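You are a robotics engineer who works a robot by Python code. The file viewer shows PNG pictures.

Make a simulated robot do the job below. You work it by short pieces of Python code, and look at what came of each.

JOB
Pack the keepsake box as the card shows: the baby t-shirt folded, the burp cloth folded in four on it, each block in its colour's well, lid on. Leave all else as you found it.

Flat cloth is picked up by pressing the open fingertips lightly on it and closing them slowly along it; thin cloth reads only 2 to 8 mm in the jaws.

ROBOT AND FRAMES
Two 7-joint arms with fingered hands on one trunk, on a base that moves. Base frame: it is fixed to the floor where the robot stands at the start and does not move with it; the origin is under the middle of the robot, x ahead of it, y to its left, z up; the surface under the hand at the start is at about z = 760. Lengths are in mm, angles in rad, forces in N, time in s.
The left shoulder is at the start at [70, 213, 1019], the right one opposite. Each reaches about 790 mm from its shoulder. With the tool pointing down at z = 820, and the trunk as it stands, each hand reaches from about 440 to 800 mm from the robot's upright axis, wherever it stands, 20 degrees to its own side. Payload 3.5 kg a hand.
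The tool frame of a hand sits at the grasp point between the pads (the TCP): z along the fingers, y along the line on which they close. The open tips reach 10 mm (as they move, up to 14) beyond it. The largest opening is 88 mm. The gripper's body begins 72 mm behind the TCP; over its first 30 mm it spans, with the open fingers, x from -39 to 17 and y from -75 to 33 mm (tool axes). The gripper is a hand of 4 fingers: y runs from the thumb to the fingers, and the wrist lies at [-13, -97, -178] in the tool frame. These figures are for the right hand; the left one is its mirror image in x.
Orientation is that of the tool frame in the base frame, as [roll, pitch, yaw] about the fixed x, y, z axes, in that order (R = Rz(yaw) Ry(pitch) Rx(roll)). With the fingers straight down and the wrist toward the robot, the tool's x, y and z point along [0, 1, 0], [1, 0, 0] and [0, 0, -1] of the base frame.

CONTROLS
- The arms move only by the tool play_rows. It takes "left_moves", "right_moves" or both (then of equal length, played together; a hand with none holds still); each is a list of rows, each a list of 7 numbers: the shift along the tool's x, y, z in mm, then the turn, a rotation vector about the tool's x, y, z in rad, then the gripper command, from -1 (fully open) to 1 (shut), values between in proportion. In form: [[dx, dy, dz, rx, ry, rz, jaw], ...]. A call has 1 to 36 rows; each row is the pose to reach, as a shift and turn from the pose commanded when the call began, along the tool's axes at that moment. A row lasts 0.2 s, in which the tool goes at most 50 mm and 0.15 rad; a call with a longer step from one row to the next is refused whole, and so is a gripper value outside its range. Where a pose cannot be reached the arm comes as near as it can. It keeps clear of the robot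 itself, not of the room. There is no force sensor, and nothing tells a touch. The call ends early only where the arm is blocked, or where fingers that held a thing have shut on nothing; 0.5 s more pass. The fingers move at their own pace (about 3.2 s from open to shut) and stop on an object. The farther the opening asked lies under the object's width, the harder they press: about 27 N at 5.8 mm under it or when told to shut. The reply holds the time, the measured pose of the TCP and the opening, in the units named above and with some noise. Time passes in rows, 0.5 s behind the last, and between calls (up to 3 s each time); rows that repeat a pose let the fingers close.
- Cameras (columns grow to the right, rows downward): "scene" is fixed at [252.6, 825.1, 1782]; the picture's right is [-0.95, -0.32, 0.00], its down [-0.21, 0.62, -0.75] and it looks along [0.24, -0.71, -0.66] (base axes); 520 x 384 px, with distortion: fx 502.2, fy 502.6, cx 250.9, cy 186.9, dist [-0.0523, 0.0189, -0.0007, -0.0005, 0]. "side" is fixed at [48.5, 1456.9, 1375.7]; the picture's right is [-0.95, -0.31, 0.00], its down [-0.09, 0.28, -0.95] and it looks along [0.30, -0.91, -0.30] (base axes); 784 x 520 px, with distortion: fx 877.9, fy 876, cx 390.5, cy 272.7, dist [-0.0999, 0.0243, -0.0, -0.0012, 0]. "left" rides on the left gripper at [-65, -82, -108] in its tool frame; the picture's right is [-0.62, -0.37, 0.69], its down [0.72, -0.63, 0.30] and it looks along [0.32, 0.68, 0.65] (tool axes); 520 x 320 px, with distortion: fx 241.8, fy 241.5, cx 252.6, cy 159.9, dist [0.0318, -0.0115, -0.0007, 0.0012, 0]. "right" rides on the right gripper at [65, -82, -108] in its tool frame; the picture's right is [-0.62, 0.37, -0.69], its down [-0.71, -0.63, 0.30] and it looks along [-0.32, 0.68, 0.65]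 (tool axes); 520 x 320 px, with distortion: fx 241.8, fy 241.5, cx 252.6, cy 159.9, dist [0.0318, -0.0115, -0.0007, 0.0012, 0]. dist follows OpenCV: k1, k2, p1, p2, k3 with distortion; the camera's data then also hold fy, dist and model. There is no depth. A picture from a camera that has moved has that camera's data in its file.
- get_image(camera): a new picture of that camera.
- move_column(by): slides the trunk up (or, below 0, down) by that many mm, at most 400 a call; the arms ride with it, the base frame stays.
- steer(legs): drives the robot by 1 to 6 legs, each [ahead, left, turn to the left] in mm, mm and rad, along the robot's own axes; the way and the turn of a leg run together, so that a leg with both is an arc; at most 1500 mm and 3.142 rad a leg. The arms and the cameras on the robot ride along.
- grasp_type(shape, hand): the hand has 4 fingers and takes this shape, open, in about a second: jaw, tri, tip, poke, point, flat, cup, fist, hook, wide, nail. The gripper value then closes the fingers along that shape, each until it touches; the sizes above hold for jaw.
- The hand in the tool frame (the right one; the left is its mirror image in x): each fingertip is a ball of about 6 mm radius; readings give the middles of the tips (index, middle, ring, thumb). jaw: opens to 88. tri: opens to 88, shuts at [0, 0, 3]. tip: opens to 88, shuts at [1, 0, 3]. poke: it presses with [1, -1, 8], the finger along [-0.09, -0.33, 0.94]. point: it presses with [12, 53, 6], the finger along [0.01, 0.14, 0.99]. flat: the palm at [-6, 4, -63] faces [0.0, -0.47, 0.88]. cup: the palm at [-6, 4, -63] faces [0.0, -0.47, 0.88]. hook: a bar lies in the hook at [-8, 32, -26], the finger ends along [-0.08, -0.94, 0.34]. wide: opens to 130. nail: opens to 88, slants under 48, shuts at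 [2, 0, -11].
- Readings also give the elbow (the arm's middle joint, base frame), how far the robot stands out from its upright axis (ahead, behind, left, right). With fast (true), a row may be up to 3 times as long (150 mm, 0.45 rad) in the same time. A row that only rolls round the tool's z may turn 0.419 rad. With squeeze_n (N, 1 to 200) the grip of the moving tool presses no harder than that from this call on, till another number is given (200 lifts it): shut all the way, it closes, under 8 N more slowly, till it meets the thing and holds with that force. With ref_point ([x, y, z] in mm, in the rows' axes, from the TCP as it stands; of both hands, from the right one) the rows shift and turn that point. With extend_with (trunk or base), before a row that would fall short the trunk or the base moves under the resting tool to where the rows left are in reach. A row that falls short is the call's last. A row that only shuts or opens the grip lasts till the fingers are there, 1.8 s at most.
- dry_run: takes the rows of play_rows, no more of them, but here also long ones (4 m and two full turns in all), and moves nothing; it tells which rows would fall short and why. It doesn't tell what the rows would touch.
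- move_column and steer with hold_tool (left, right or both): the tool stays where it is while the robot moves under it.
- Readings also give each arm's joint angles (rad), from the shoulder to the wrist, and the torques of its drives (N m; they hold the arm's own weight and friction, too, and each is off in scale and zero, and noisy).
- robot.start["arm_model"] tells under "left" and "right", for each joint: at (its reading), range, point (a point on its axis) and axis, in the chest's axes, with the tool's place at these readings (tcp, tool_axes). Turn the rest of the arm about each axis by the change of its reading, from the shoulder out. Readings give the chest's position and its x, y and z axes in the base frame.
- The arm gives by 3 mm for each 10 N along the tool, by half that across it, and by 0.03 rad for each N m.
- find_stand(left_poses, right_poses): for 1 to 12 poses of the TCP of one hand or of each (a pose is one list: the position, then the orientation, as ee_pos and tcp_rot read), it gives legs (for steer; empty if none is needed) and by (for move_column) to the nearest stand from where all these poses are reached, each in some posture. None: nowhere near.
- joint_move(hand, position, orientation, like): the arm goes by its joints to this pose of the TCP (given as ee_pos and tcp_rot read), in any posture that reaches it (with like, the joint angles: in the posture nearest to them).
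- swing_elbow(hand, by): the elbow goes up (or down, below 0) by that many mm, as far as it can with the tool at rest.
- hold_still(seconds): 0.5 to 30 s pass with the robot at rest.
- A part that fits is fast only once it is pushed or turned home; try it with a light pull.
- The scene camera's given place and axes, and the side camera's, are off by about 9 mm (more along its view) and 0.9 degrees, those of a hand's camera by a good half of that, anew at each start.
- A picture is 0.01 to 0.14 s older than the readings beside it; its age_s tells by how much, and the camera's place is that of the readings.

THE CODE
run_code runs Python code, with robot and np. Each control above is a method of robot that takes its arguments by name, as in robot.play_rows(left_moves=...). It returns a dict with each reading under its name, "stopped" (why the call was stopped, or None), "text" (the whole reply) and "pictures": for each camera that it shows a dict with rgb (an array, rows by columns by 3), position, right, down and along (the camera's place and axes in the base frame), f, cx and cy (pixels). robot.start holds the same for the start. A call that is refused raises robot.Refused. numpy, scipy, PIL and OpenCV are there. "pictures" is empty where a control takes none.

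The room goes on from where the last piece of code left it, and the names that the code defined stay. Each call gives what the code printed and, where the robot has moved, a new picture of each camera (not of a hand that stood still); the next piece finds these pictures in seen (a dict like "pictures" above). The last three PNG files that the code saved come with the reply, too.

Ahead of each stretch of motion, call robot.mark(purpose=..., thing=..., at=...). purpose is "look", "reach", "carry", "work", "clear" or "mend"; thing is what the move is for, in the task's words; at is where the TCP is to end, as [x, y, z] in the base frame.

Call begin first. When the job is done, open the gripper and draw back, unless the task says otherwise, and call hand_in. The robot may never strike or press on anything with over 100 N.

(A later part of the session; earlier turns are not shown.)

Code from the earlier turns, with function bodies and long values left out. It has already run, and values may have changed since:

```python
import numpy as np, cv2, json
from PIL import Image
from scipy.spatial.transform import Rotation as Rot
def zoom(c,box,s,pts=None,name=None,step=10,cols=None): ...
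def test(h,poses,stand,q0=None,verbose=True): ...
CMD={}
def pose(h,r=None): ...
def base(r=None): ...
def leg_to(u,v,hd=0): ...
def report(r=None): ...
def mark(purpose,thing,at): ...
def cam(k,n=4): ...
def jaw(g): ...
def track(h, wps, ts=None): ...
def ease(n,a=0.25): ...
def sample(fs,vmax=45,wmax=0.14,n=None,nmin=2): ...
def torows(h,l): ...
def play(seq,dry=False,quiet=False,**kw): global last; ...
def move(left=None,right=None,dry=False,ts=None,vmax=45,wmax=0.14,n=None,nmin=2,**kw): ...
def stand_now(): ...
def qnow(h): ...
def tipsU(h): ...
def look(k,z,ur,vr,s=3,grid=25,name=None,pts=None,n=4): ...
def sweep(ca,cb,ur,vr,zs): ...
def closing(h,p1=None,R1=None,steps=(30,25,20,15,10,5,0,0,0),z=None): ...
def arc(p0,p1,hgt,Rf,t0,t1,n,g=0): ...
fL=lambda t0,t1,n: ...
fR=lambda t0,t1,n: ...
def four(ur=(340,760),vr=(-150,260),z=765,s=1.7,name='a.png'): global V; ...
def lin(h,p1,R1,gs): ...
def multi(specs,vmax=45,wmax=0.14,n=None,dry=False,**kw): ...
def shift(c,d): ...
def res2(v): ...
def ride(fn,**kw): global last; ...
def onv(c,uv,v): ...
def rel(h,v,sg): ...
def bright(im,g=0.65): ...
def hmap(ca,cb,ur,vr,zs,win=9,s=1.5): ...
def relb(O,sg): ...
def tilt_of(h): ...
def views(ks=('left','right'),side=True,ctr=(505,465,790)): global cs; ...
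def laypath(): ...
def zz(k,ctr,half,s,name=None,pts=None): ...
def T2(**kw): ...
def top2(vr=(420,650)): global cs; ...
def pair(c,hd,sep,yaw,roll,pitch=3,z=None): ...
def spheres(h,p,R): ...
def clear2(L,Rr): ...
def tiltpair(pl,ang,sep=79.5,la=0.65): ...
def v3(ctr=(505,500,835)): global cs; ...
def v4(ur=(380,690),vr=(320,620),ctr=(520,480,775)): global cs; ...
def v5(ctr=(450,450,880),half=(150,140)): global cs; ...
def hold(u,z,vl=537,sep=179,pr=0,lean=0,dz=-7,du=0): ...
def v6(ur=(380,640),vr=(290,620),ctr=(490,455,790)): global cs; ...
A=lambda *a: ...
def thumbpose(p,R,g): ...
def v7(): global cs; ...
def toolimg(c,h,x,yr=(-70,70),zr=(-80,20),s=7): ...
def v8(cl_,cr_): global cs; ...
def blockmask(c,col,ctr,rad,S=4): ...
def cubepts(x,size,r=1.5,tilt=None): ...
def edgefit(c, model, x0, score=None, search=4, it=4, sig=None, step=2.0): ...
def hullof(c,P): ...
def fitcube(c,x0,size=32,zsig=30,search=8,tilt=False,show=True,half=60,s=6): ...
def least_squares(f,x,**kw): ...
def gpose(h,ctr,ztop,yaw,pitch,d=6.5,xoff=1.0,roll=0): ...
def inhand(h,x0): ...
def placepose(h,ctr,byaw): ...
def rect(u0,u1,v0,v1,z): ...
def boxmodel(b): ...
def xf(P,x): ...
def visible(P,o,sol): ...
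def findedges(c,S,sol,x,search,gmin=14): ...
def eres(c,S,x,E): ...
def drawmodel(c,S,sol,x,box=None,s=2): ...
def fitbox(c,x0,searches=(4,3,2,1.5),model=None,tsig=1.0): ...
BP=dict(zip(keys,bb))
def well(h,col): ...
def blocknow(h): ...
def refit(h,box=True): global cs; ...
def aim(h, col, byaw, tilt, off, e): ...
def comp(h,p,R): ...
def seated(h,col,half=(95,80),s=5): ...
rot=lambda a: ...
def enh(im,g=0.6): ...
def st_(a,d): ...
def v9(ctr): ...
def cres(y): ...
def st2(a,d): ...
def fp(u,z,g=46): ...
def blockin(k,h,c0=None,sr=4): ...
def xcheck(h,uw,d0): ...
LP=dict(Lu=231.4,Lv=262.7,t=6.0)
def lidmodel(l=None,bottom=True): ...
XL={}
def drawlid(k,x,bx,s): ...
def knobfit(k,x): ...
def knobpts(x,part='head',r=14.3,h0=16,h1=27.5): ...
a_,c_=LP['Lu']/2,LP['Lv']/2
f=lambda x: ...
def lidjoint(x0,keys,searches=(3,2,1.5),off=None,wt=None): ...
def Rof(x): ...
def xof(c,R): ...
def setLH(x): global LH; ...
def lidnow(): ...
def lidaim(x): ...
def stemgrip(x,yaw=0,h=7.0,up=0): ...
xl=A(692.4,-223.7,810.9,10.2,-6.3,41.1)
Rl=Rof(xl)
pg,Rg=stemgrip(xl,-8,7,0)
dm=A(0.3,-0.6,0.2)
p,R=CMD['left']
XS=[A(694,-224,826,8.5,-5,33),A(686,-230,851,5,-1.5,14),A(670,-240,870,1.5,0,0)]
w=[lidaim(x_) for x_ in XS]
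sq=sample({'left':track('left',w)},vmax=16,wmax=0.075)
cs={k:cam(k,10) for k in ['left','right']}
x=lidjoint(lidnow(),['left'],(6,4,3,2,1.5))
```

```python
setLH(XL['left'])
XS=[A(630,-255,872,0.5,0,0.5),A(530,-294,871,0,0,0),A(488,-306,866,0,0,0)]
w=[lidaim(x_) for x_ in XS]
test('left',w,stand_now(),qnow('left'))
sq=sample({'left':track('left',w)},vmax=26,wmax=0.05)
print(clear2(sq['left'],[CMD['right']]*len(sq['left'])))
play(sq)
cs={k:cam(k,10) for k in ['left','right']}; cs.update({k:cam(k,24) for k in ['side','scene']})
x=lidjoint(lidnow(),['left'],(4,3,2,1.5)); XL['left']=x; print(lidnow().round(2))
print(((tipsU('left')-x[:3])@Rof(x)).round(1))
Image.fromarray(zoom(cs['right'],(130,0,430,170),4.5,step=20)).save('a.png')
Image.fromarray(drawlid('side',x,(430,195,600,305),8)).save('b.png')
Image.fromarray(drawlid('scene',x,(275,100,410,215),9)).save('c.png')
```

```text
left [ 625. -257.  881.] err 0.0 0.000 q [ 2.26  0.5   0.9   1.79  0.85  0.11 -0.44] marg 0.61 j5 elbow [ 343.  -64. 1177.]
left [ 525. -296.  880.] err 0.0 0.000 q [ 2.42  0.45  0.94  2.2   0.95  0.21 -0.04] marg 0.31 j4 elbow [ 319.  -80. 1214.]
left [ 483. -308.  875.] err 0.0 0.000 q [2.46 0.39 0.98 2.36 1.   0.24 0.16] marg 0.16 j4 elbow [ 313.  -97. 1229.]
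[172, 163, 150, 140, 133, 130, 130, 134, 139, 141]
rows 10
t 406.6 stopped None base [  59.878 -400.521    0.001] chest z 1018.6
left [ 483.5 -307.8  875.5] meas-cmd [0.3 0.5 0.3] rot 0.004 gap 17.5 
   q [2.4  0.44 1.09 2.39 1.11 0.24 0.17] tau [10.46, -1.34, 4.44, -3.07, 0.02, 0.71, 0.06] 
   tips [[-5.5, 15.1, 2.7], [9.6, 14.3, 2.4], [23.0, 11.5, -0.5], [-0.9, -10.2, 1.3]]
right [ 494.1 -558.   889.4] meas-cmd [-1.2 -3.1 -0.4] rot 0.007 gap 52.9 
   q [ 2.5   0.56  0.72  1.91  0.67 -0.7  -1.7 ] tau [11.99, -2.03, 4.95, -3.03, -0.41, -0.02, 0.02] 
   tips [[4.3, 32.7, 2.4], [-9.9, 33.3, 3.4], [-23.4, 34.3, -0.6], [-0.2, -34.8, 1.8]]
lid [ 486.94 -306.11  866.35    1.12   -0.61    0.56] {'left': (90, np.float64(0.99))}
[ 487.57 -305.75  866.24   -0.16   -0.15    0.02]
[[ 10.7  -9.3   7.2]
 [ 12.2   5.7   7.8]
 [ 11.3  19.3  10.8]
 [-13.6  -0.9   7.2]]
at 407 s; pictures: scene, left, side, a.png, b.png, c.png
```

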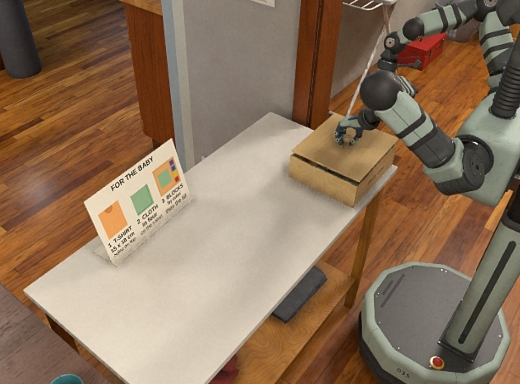

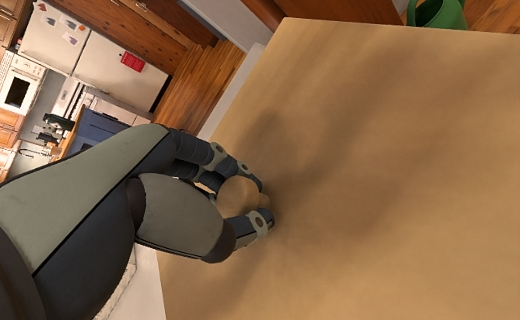

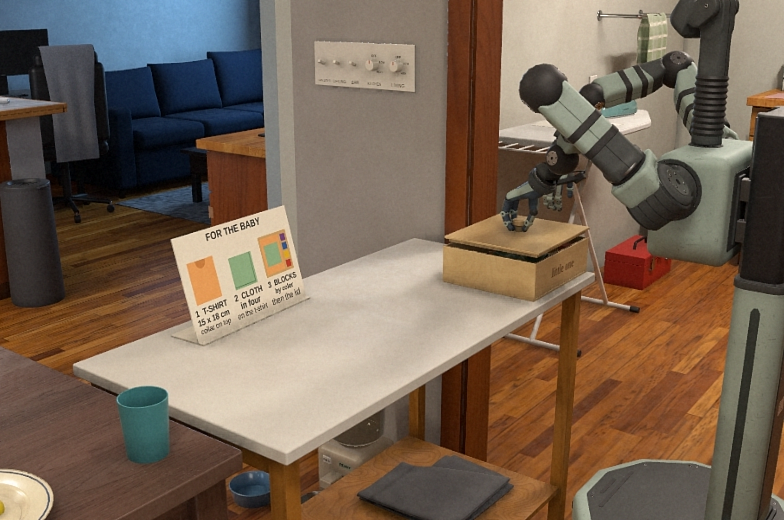

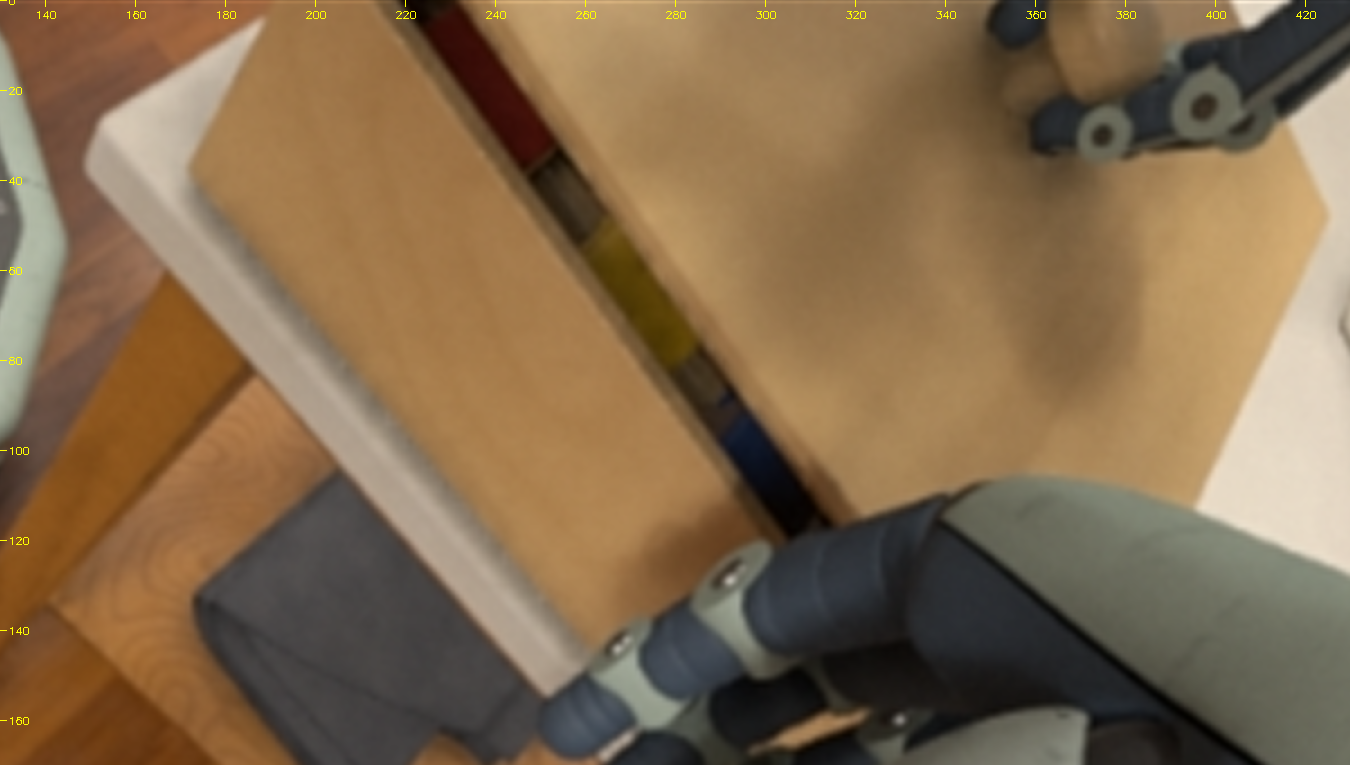

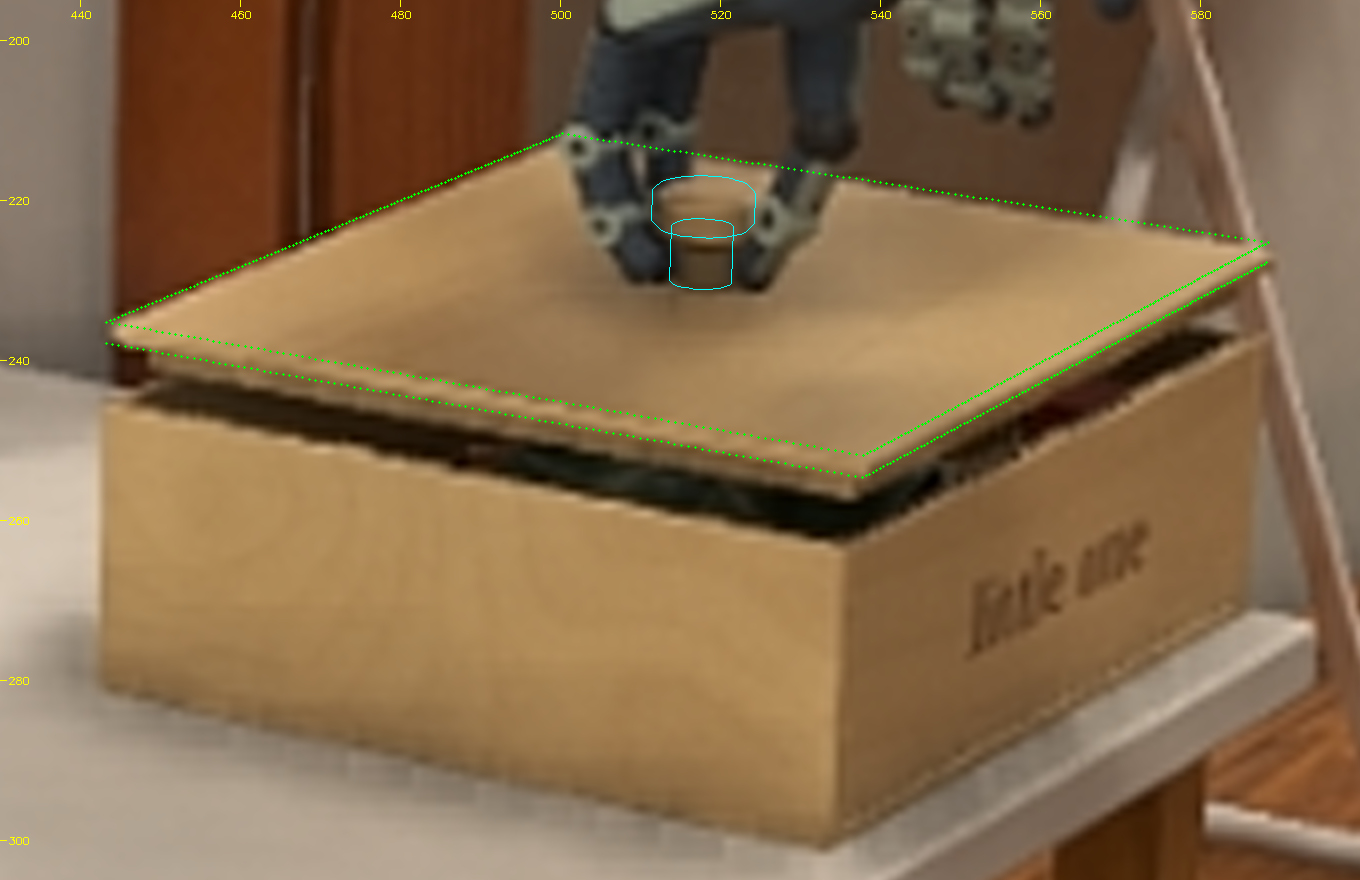

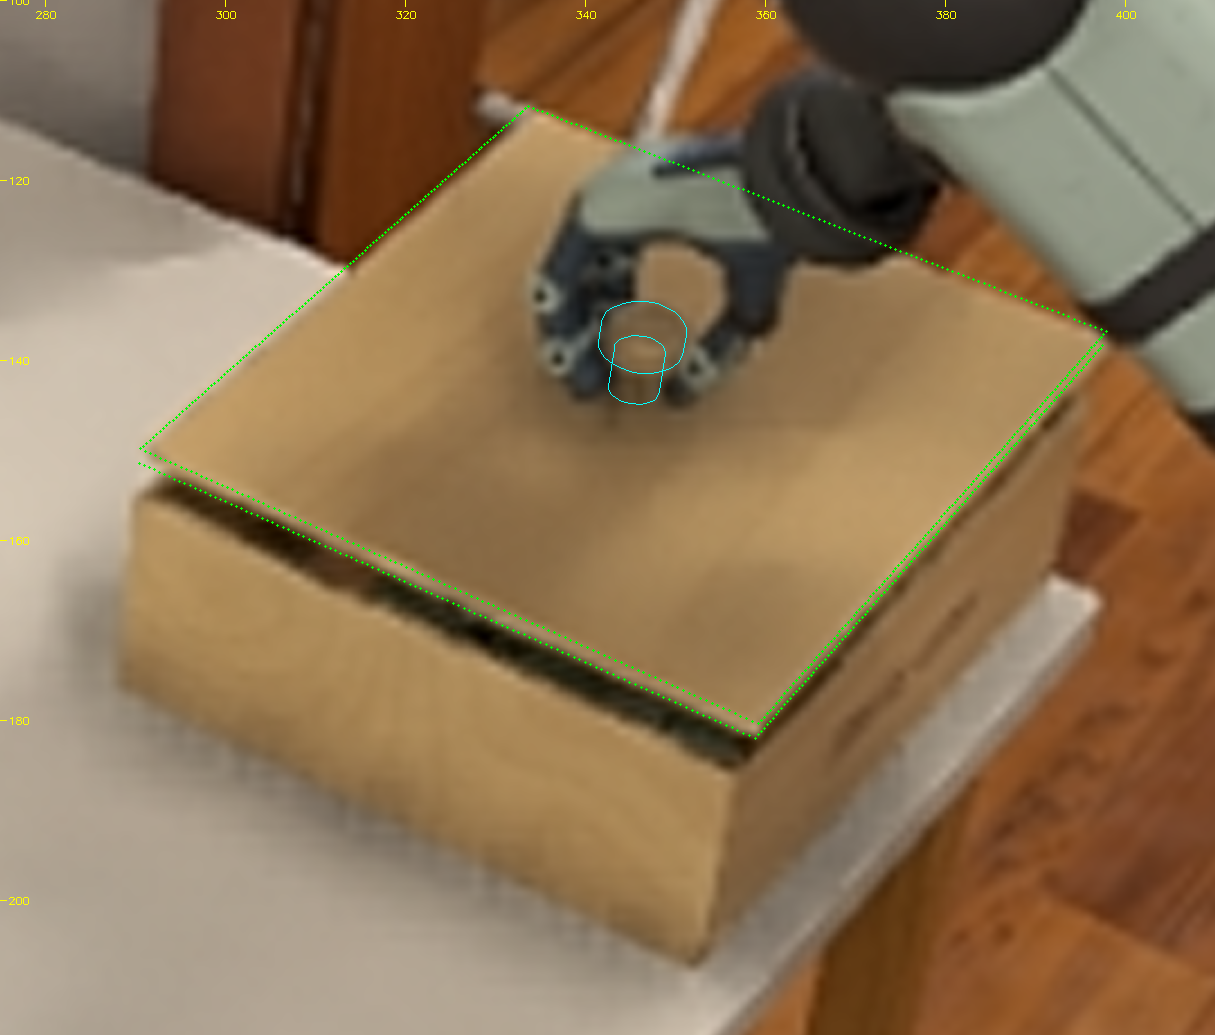

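```python
def outerbox():
    b=BP; a,c,t=b['Lu']/2,b['Lv']/2,b['t']
    S_=rect(-a,a,-c,c,0)+rect(-a+t,a-t,-c+t,c-t,0)+rect(-a,a,-c,c,-b['H'])+[((x,y,0),(x,y,-b['H'])) for x in (-a,a) for y in (-c,c)]
    return np.array(S_,float)
def relfit(r0,XK,searches=(2,1.5,1.2),t=4.5,ins=7.3,dp=12.5,show=True):
    OB=outerbox(); a,c=LP['Lu']/2,LP['Lv']/2
    SL=np.array(rect(-a,a,-c,c,0)+rect(-a,a,-c,c,-t)+rect(-a+ins,a-ins,-c+ins,c-ins,-dp),float)
    keys=list(XK); y0=np.r_[r0,np.concatenate([XK[k] for k in keys])]; y=y0.copy()
    def lidx(y,i):
        xb_=y[6+6*i:12+6*i]; return xof(xf(y[None,:3],xb_)[0],Rof(xb_)@Rof(y[:6]))
    for s in searches:
        r=y[:6]; solB=np.vstack([boxmodel(BP)[1],[(-a+r[0],a+r[0],-c+r[1],c+r[1],r[2]-t,r[2]),(-a+ins,a-ins,-c+ins,c-ins,r[2]-dp,r[2])]])
        solL=np.array([(-a,a,-c,c,-t,0),(-a+ins,a-ins,-c+ins,c-ins,-dp,-t),(-a,a,-c,c,-85-r[2],-r[2]-0.01) if r[2]>dp else (-a-r[0],a-r[0],-c-r[1],c-r[1],-90,-r[2]-0.01)],float)
        EB={k:findedges(cs[k],OB,solB,y[6+6*i:12+6*i],s*(1.6 if k=='right' else 1)) for i,k in enumerate(keys)}
        EL={k:findedges(cs[k],SL,solL,lidx(y,i),s*(1.6 if k=='right' else 1)) for i,k in enumerate(keys)}
        def ff(y):
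            out=[(y[:6]-y0[:6])/A(4,4,3,2,2,2)]
            for i,k in enumerate(keys):
                out+=[eres(cs[k],OB,y[6+6*i:12+6*i],EB[k]),eres(cs[k],SL,lidx(y,i),EL[k]),(y-y0)[6+6*i:12+6*i]/A(1,1,1,.2,.2,.2)]
            return np.concatenate(out)
        y=least_squares(ff,y,loss='cauchy',f_scale=0.35).x
    print('rel',y[:6].round(2)); ims={}
    for i,k in enumerate(keys):
        print(k,y[6+6*i:12+6*i].round(2),len(EB[k]),len(EL[k]),'inl %.2f'%(abs(eres(cs[k],SL,lidx(y,i),EL[k]))<0.5).mean())
        bx,sc_={'side':((435,200,595,305),9),'scene':((280,105,405,215),10),'right':((150,0,440,165),5)}[k]
        im=drawmodel(cs[k],OB,solB,y[6+6*i:12+6*i],bx,sc_); im2=drawmodel(cs[k],SL,solL,lidx(y,i),bx,sc_)
        m=(im2==(0,255,0)).all(-1); im[m]=(255,0,255); ims[k]=im
    if show:
        for k,n in zip(keys,'abc'): Image.fromarray(ims[k]).save(n+'.png')
    return y
XK={'scene':A(487.5,-307.9,841.1,-0.03,0.03,0.4),'side':A(487.5,-307,840.9,0.05,0.25,-0.04),'right':A(485.3,-311,843.5,-0.25,-0.95,0.45)}
y=relfit(A(-1,0,24,1,0,0),XK)
```

```text
rel [-3.03 -0.35 23.83  0.59 -0.52 -0.86]
scene [ 488.34 -307.05  841.      0.07   -0.01    1.38] 336 355 inl 0.91
side [ 487.47 -306.98  840.77    0.03    0.05    0.4 ] 398 371 inl 0.87
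right [ 485.54 -310.73  843.58   -0.42   -0.87    0.47] 92 138 inl 0.70
at 407 s; pictures: a.png, b.png, c.png
```

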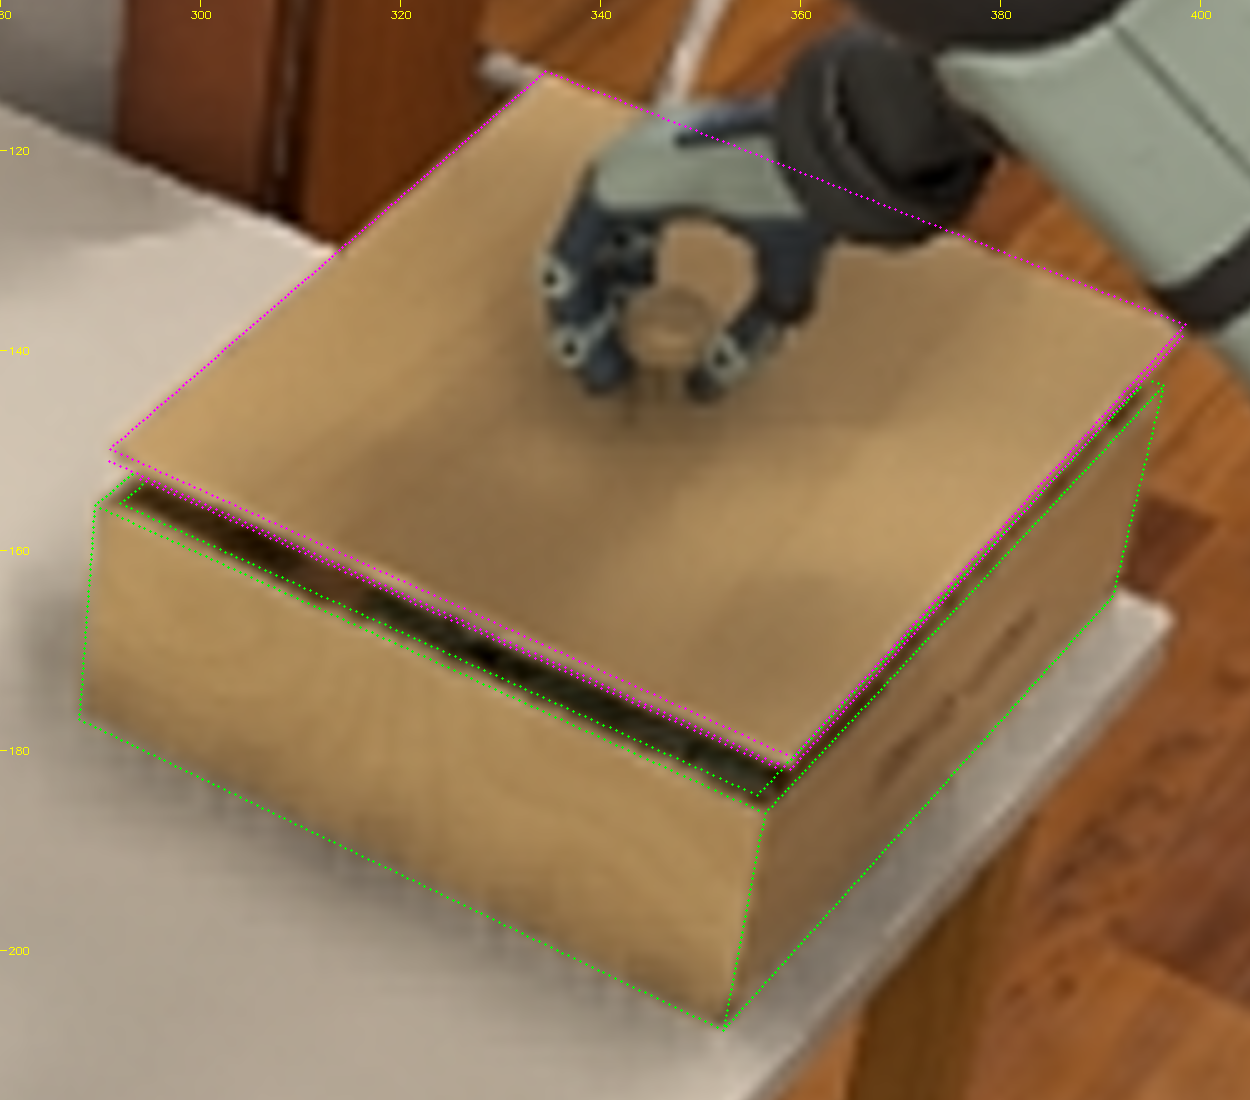

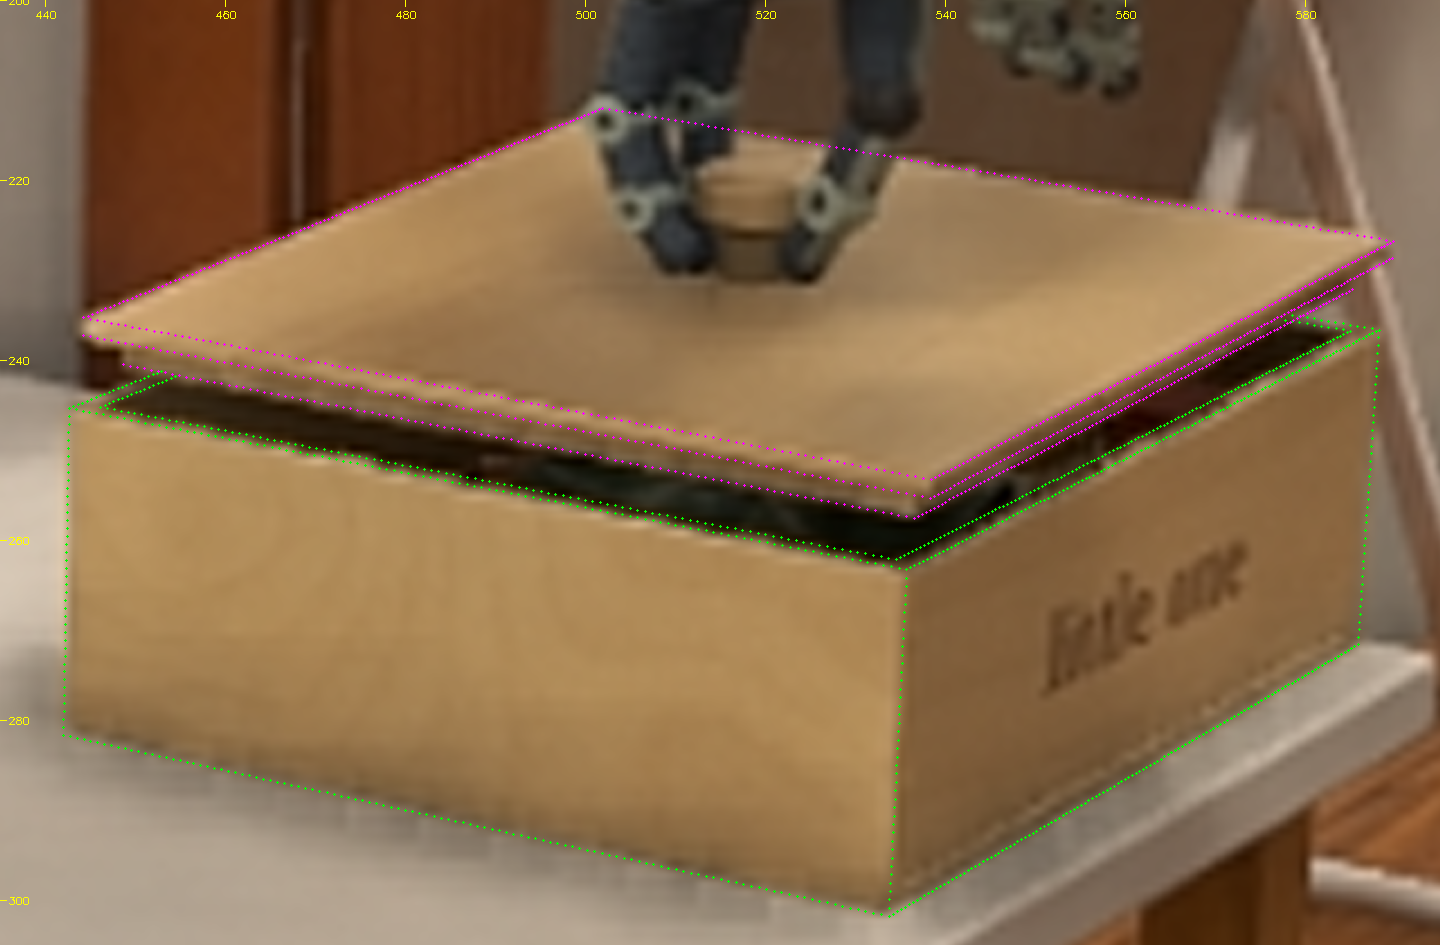

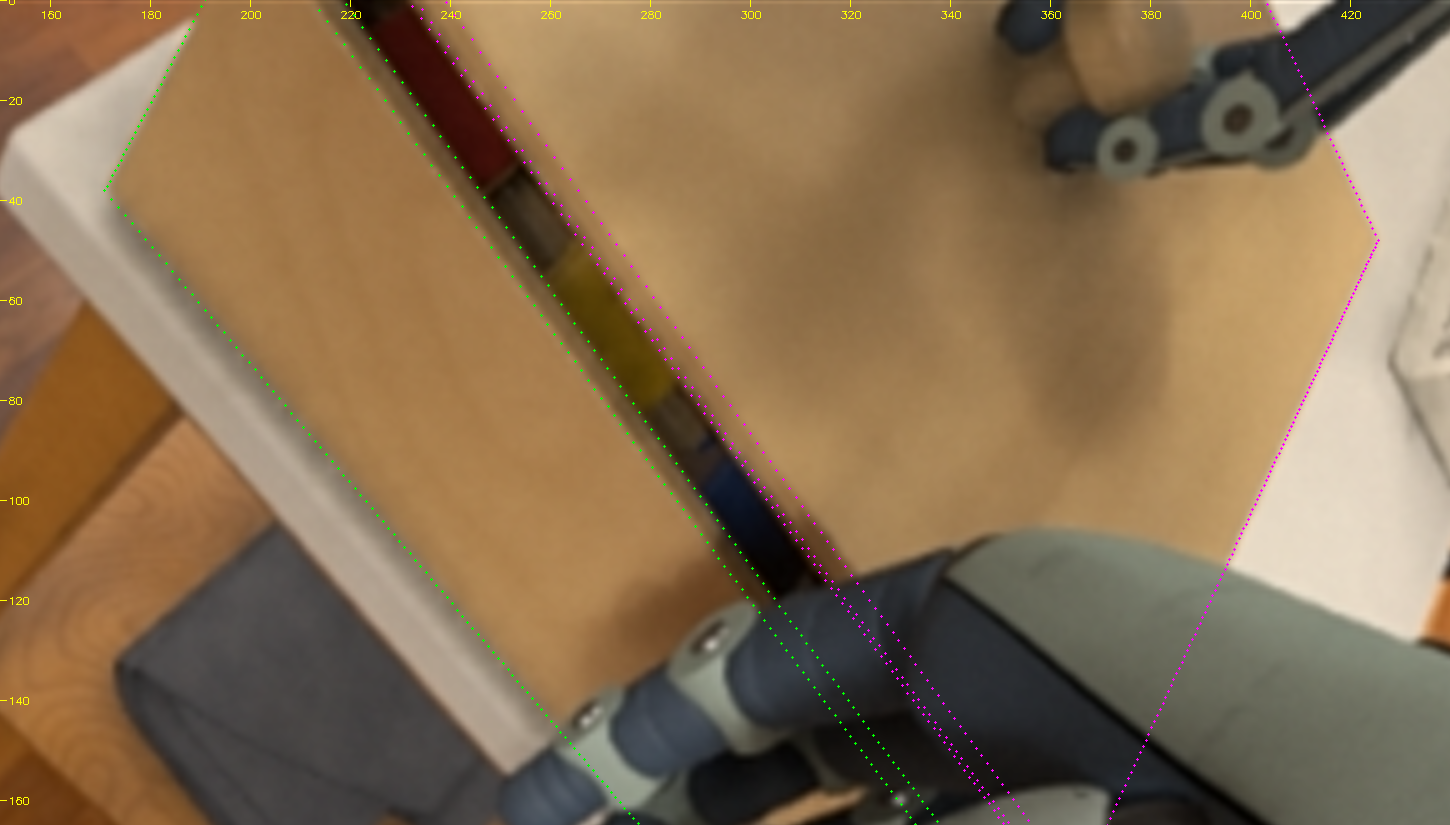

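```python
def lidshift(d,yaw=0,tu=0,tv=0):
    p,R=CMD['left']; c=p+R@LH[0]; dR=Rot.from_rotvec([tu/100,tv/100,np.radians(yaw)]).as_matrix(); R2=dR@R
    return c+d-R2@LH[0],R2
setLH(XL['left'])
move(left=[lidshift(A(2.1,0.2,-9.3),-0.85,0.55,0.2)],n=3)
cs={k:cam(k,10) for k in ['left','right']}; cs.update({k:cam(k,24) for k in ['side','scene']})
x=lidjoint(lidnow(),['left'],(3,2,1.5)); XL['left']=x
y=relfit(A(0,0,14.5,0,0,0),XK)
```

```text
rows 3
t 407.5 stopped None base [  59.783 -400.553    0.001] chest z 1018.6
left [ 485.8 -307.6  865.6] meas-cmd [ 0.5  0.4 -0.3] rot 0.004 gap 17.2 
   q [2.37 0.43 1.07 2.38 1.1  0.28 0.16] tau [11.12, -1.24, 4.32, -3.02, 0.02, 0.73, -0.04] 
   tips [[-6.1, 14.5, 3.8], [9.6, 14.3, 2.4], [23.0, 11.5, -0.5], [-0.9, -10.2, 1.3]]
right [ 494.1 -557.8  889.3] meas-cmd [-1.1 -3.  -0.5] rot 0.007 gap 52.9 
   q [ 2.5   0.56  0.72  1.92  0.67 -0.7  -1.7 ] tau [12.36, -1.87, 4.94, -2.98, -0.41, -0.08, 0.02] 
   tips [[4.3, 32.7, 2.4], [-9.9, 33.3, 3.4], [-23.4, 34.3, -0.6], [-0.2, -34.8, 1.8]]
lid [ 489.06 -305.64  856.38   -2.09   -0.14    0.36] {'left': (92, np.float64(0.99))}
rel [-0.88  0.06 13.69 -2.1   0.05 -0.98]
scene [ 488.4  -307.68  841.11   -0.05    0.04    1.47] 290 344 inl 0.82
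side [ 487.35 -307.23  840.69    0.01   -0.08    0.03] 381 307 inl 0.76
right [ 485.49 -310.46  843.58   -0.4    -0.98    0.49] 81 134 inl 0.86
at 408 s; pictures: scene, left, side, a.png, b.png, c.png
```

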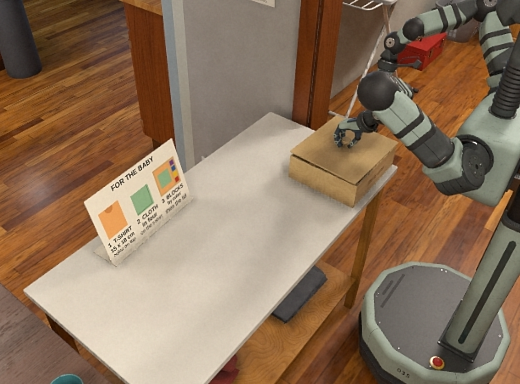

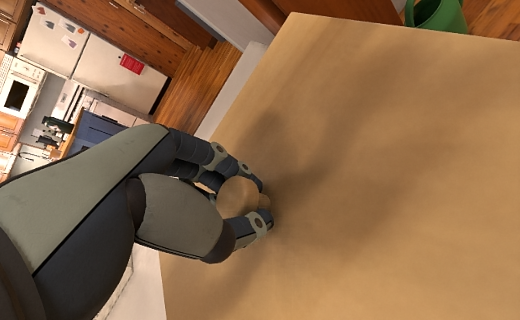

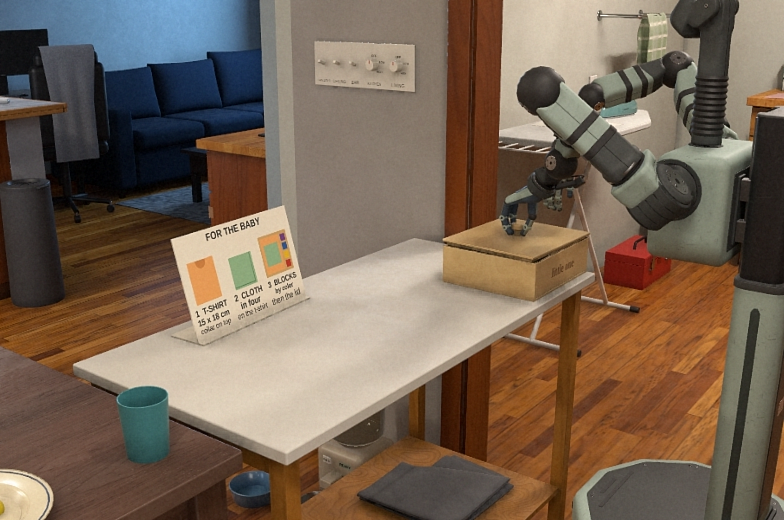

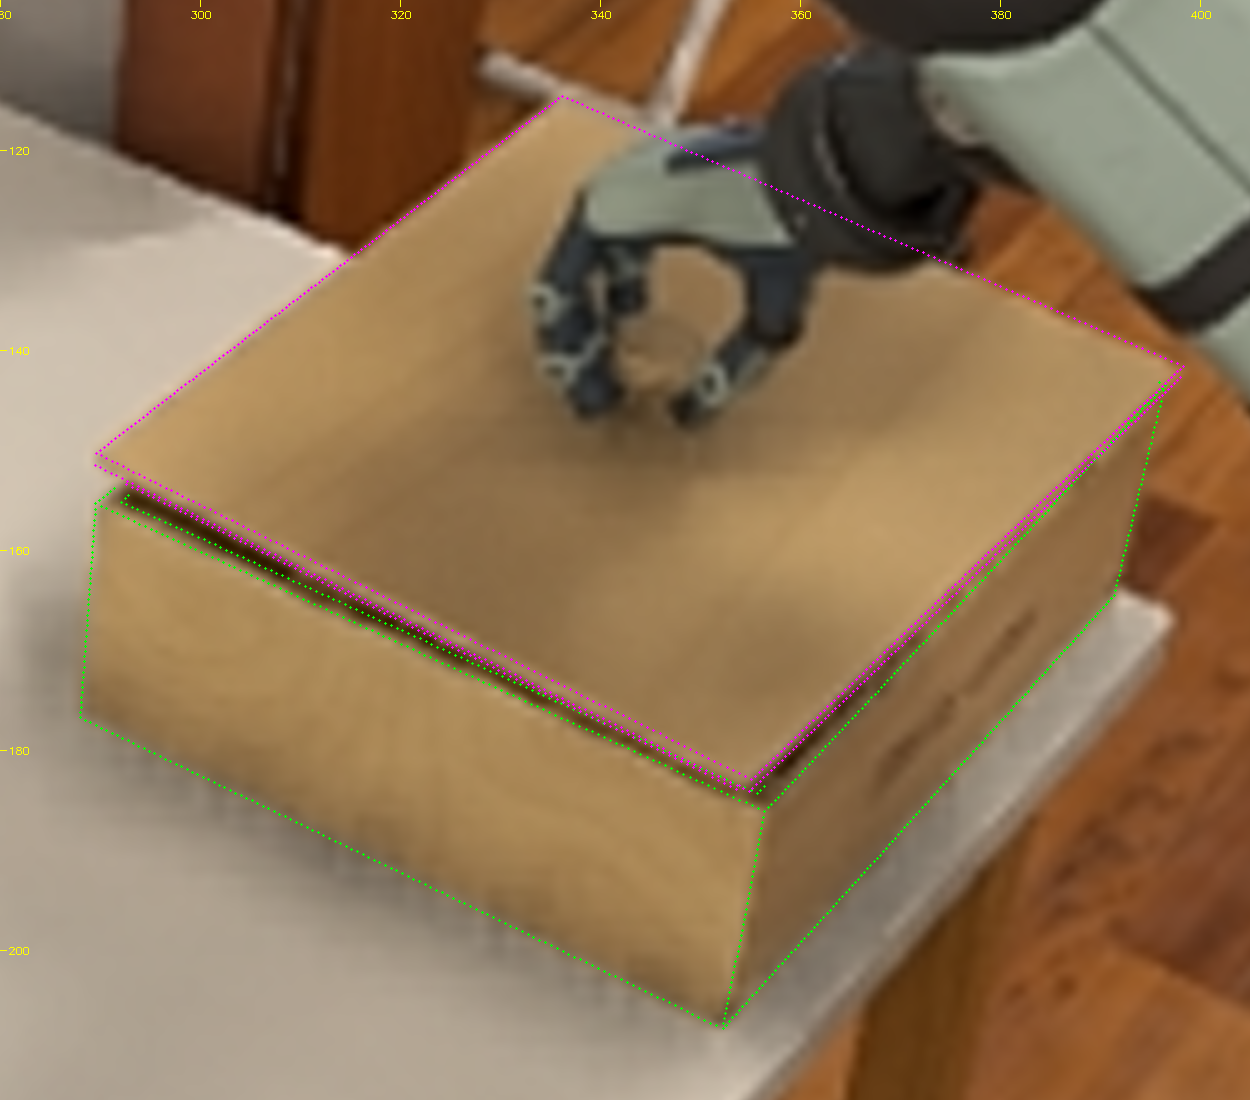

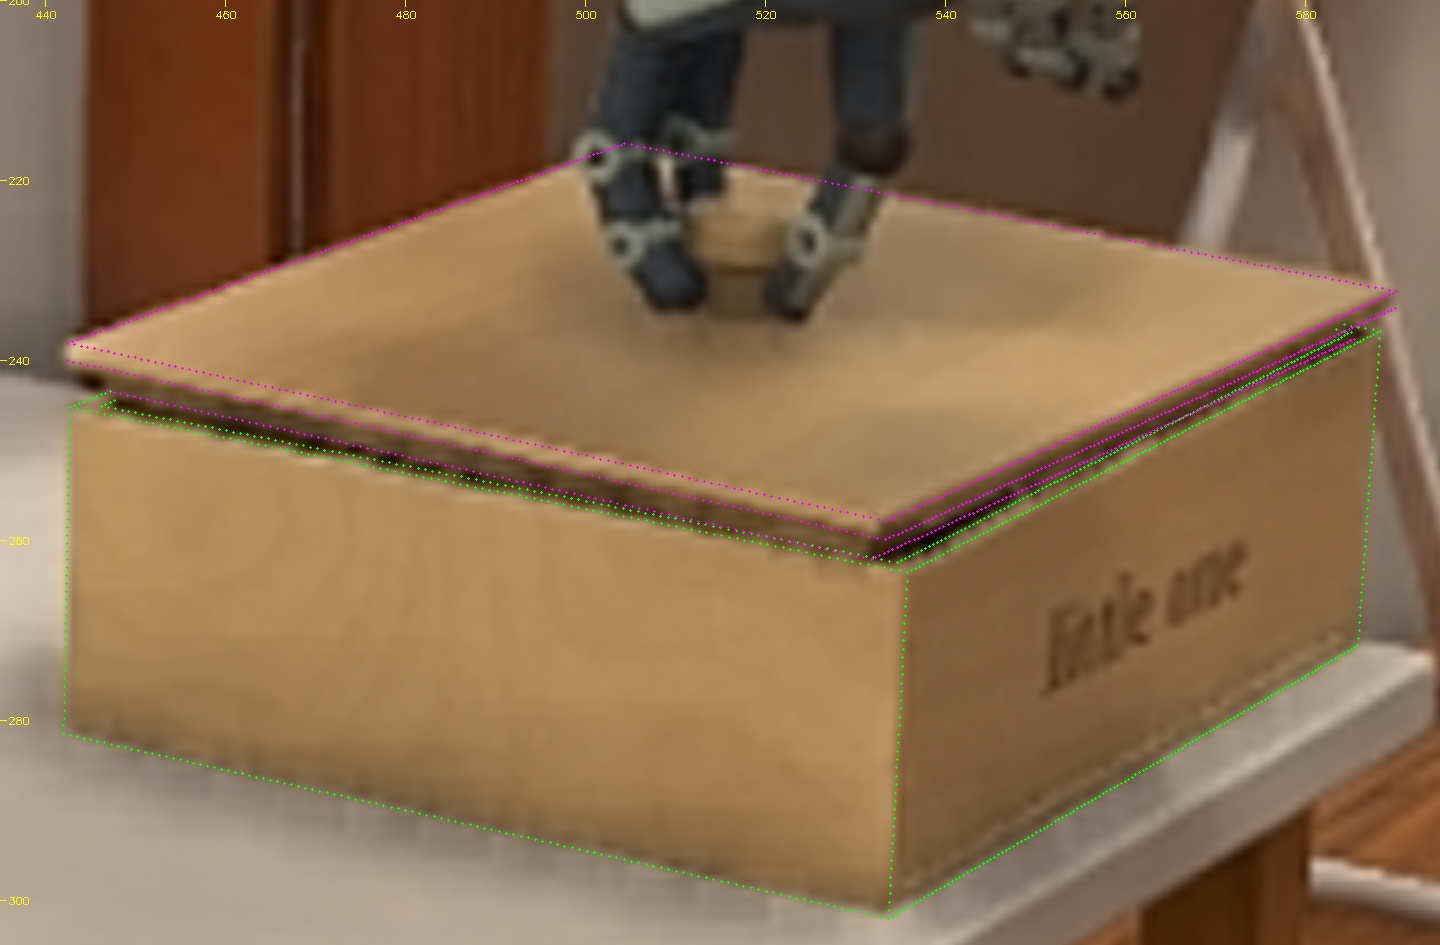

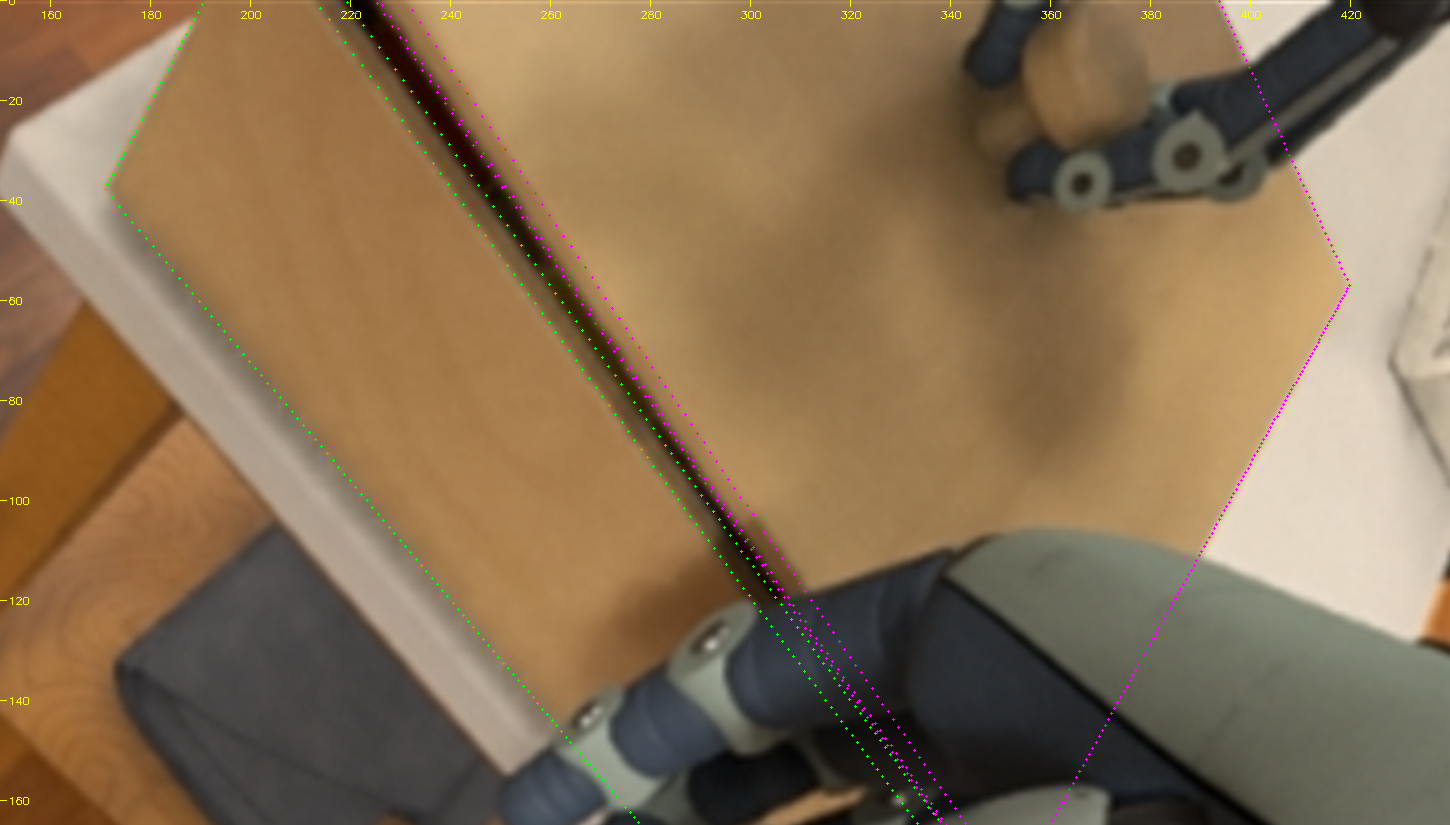

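```python
setLH(XL['left'])
move(left=[lidshift(A(0.2,-0.1,0.3),2.05,0.1,0.2)],n=2)
cs['left']=cam('left',6); x=lidjoint(lidnow(),['left'],(3,2,1.5)); XL['left']=x; setLH(x)
if abs(x[3])<0.6:
    mark('work','lid',CMD['left'][0]-A(0,0,11))
    w=[lidshift(A(0,0,dz),-x[3]*min(1,-dz/2)) for dz in (-2,-5,-8)]
    play({'left':[(a,b,12.5) for a,b in w]})
cs={k:cam(k,10) for k in ['left','right']}; cs.update({k:cam(k,24) for k in ['side','scene']})
x=lidjoint(lidnow(),['left'],(3,2,1.5)); XL['left']=x
y=relfit(A(0,0,x[2]-842.7,x[3],0,0),XK)
```

```text
rows 2
t 408.3 stopped None base [  59.783 -400.553    0.001] chest z 1018.6
left [ 486.  -308.2  866.1] meas-cmd [ 0.4  0.1 -0.1] rot 0.001 gap 17.5 
   q [2.38 0.41 1.07 2.38 1.12 0.27 0.21] tau [10.48, -1.11, 4.62, -2.88, 0.09, 0.67, 0.03] 
   tips [[-6.1, 14.5, 3.8], [9.0, 14.1, 3.2], [23.0, 11.5, -0.5], [-0.9, -10.2, 1.3]]
right [ 494.2 -558.   889.3] meas-cmd [-1.  -3.2 -0.5] rot 0.007 gap 52.9 
   q [ 2.5   0.56  0.72  1.92  0.67 -0.7  -1.7 ] tau [12.09, -2.3, 4.89, -3.13, -0.41, -0.04, 0.04] 
   tips [[4.3, 32.7, 2.4], [-9.9, 33.3, 3.4], [-23.4, 34.3, -0.6], [-0.2, -34.8, 1.8]]
lid [ 489.55 -306.26  856.71   -0.27   -0.35    0.45] {'left': (89, np.float64(1.0))}
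rows 3
t 409.2 stopped None base [  59.878 -400.521    0.001] chest z 1019.1
left [ 485.7 -308.1  861.6] meas-cmd [0.1 0.2 3.4] rot 0.004 gap 17.9 
   q [2.37 0.4  1.06 2.38 1.12 0.29 0.22] tau [8.16, -0.92, 3.06, -1.56, -0.35, -0.07, -0.09] 
   tips [[-6.1, 14.5, 3.8], [9.0, 14.1, 3.2], [23.0, 11.5, -0.5], [-0.9, -10.2, 1.3]]
right [ 493.7 -558.2  889.9] meas-cmd [-1.5 -3.3  0.1] rot 0.007 gap 52.9 
   q [ 2.5   0.56  0.72  1.91  0.67 -0.7  -1.7 ] tau [11.74, -2.67, 5.26, -3.55, -0.49, 0.01, -0.01] 
   tips [[4.3, 32.7, 2.4], [-9.9, 33.3, 3.4], [-23.4, 34.3, -0.6], [-0.2, -34.8, 1.8]]
lid [ 477.81 -307.86  852.52    2.05   -1.49   -4.13] {'left': (72, np.float64(1.0))}
rel [ 0.44 -3.61  8.25  0.85 -2.16 -1.21]
scene [ 488.11 -307.8   840.96   -0.07    0.02    1.29] 264 272 inl 0.82
side [ 487.02 -306.92  841.49   -0.3    -0.76    0.73] 339 248 inl 0.85
right [ 485.35 -310.5   843.69   -0.24   -0.94    0.81] 60 103 inl 0.63
at 409 s; pictures: scene, left, side, a.png, b.png, c.png
```

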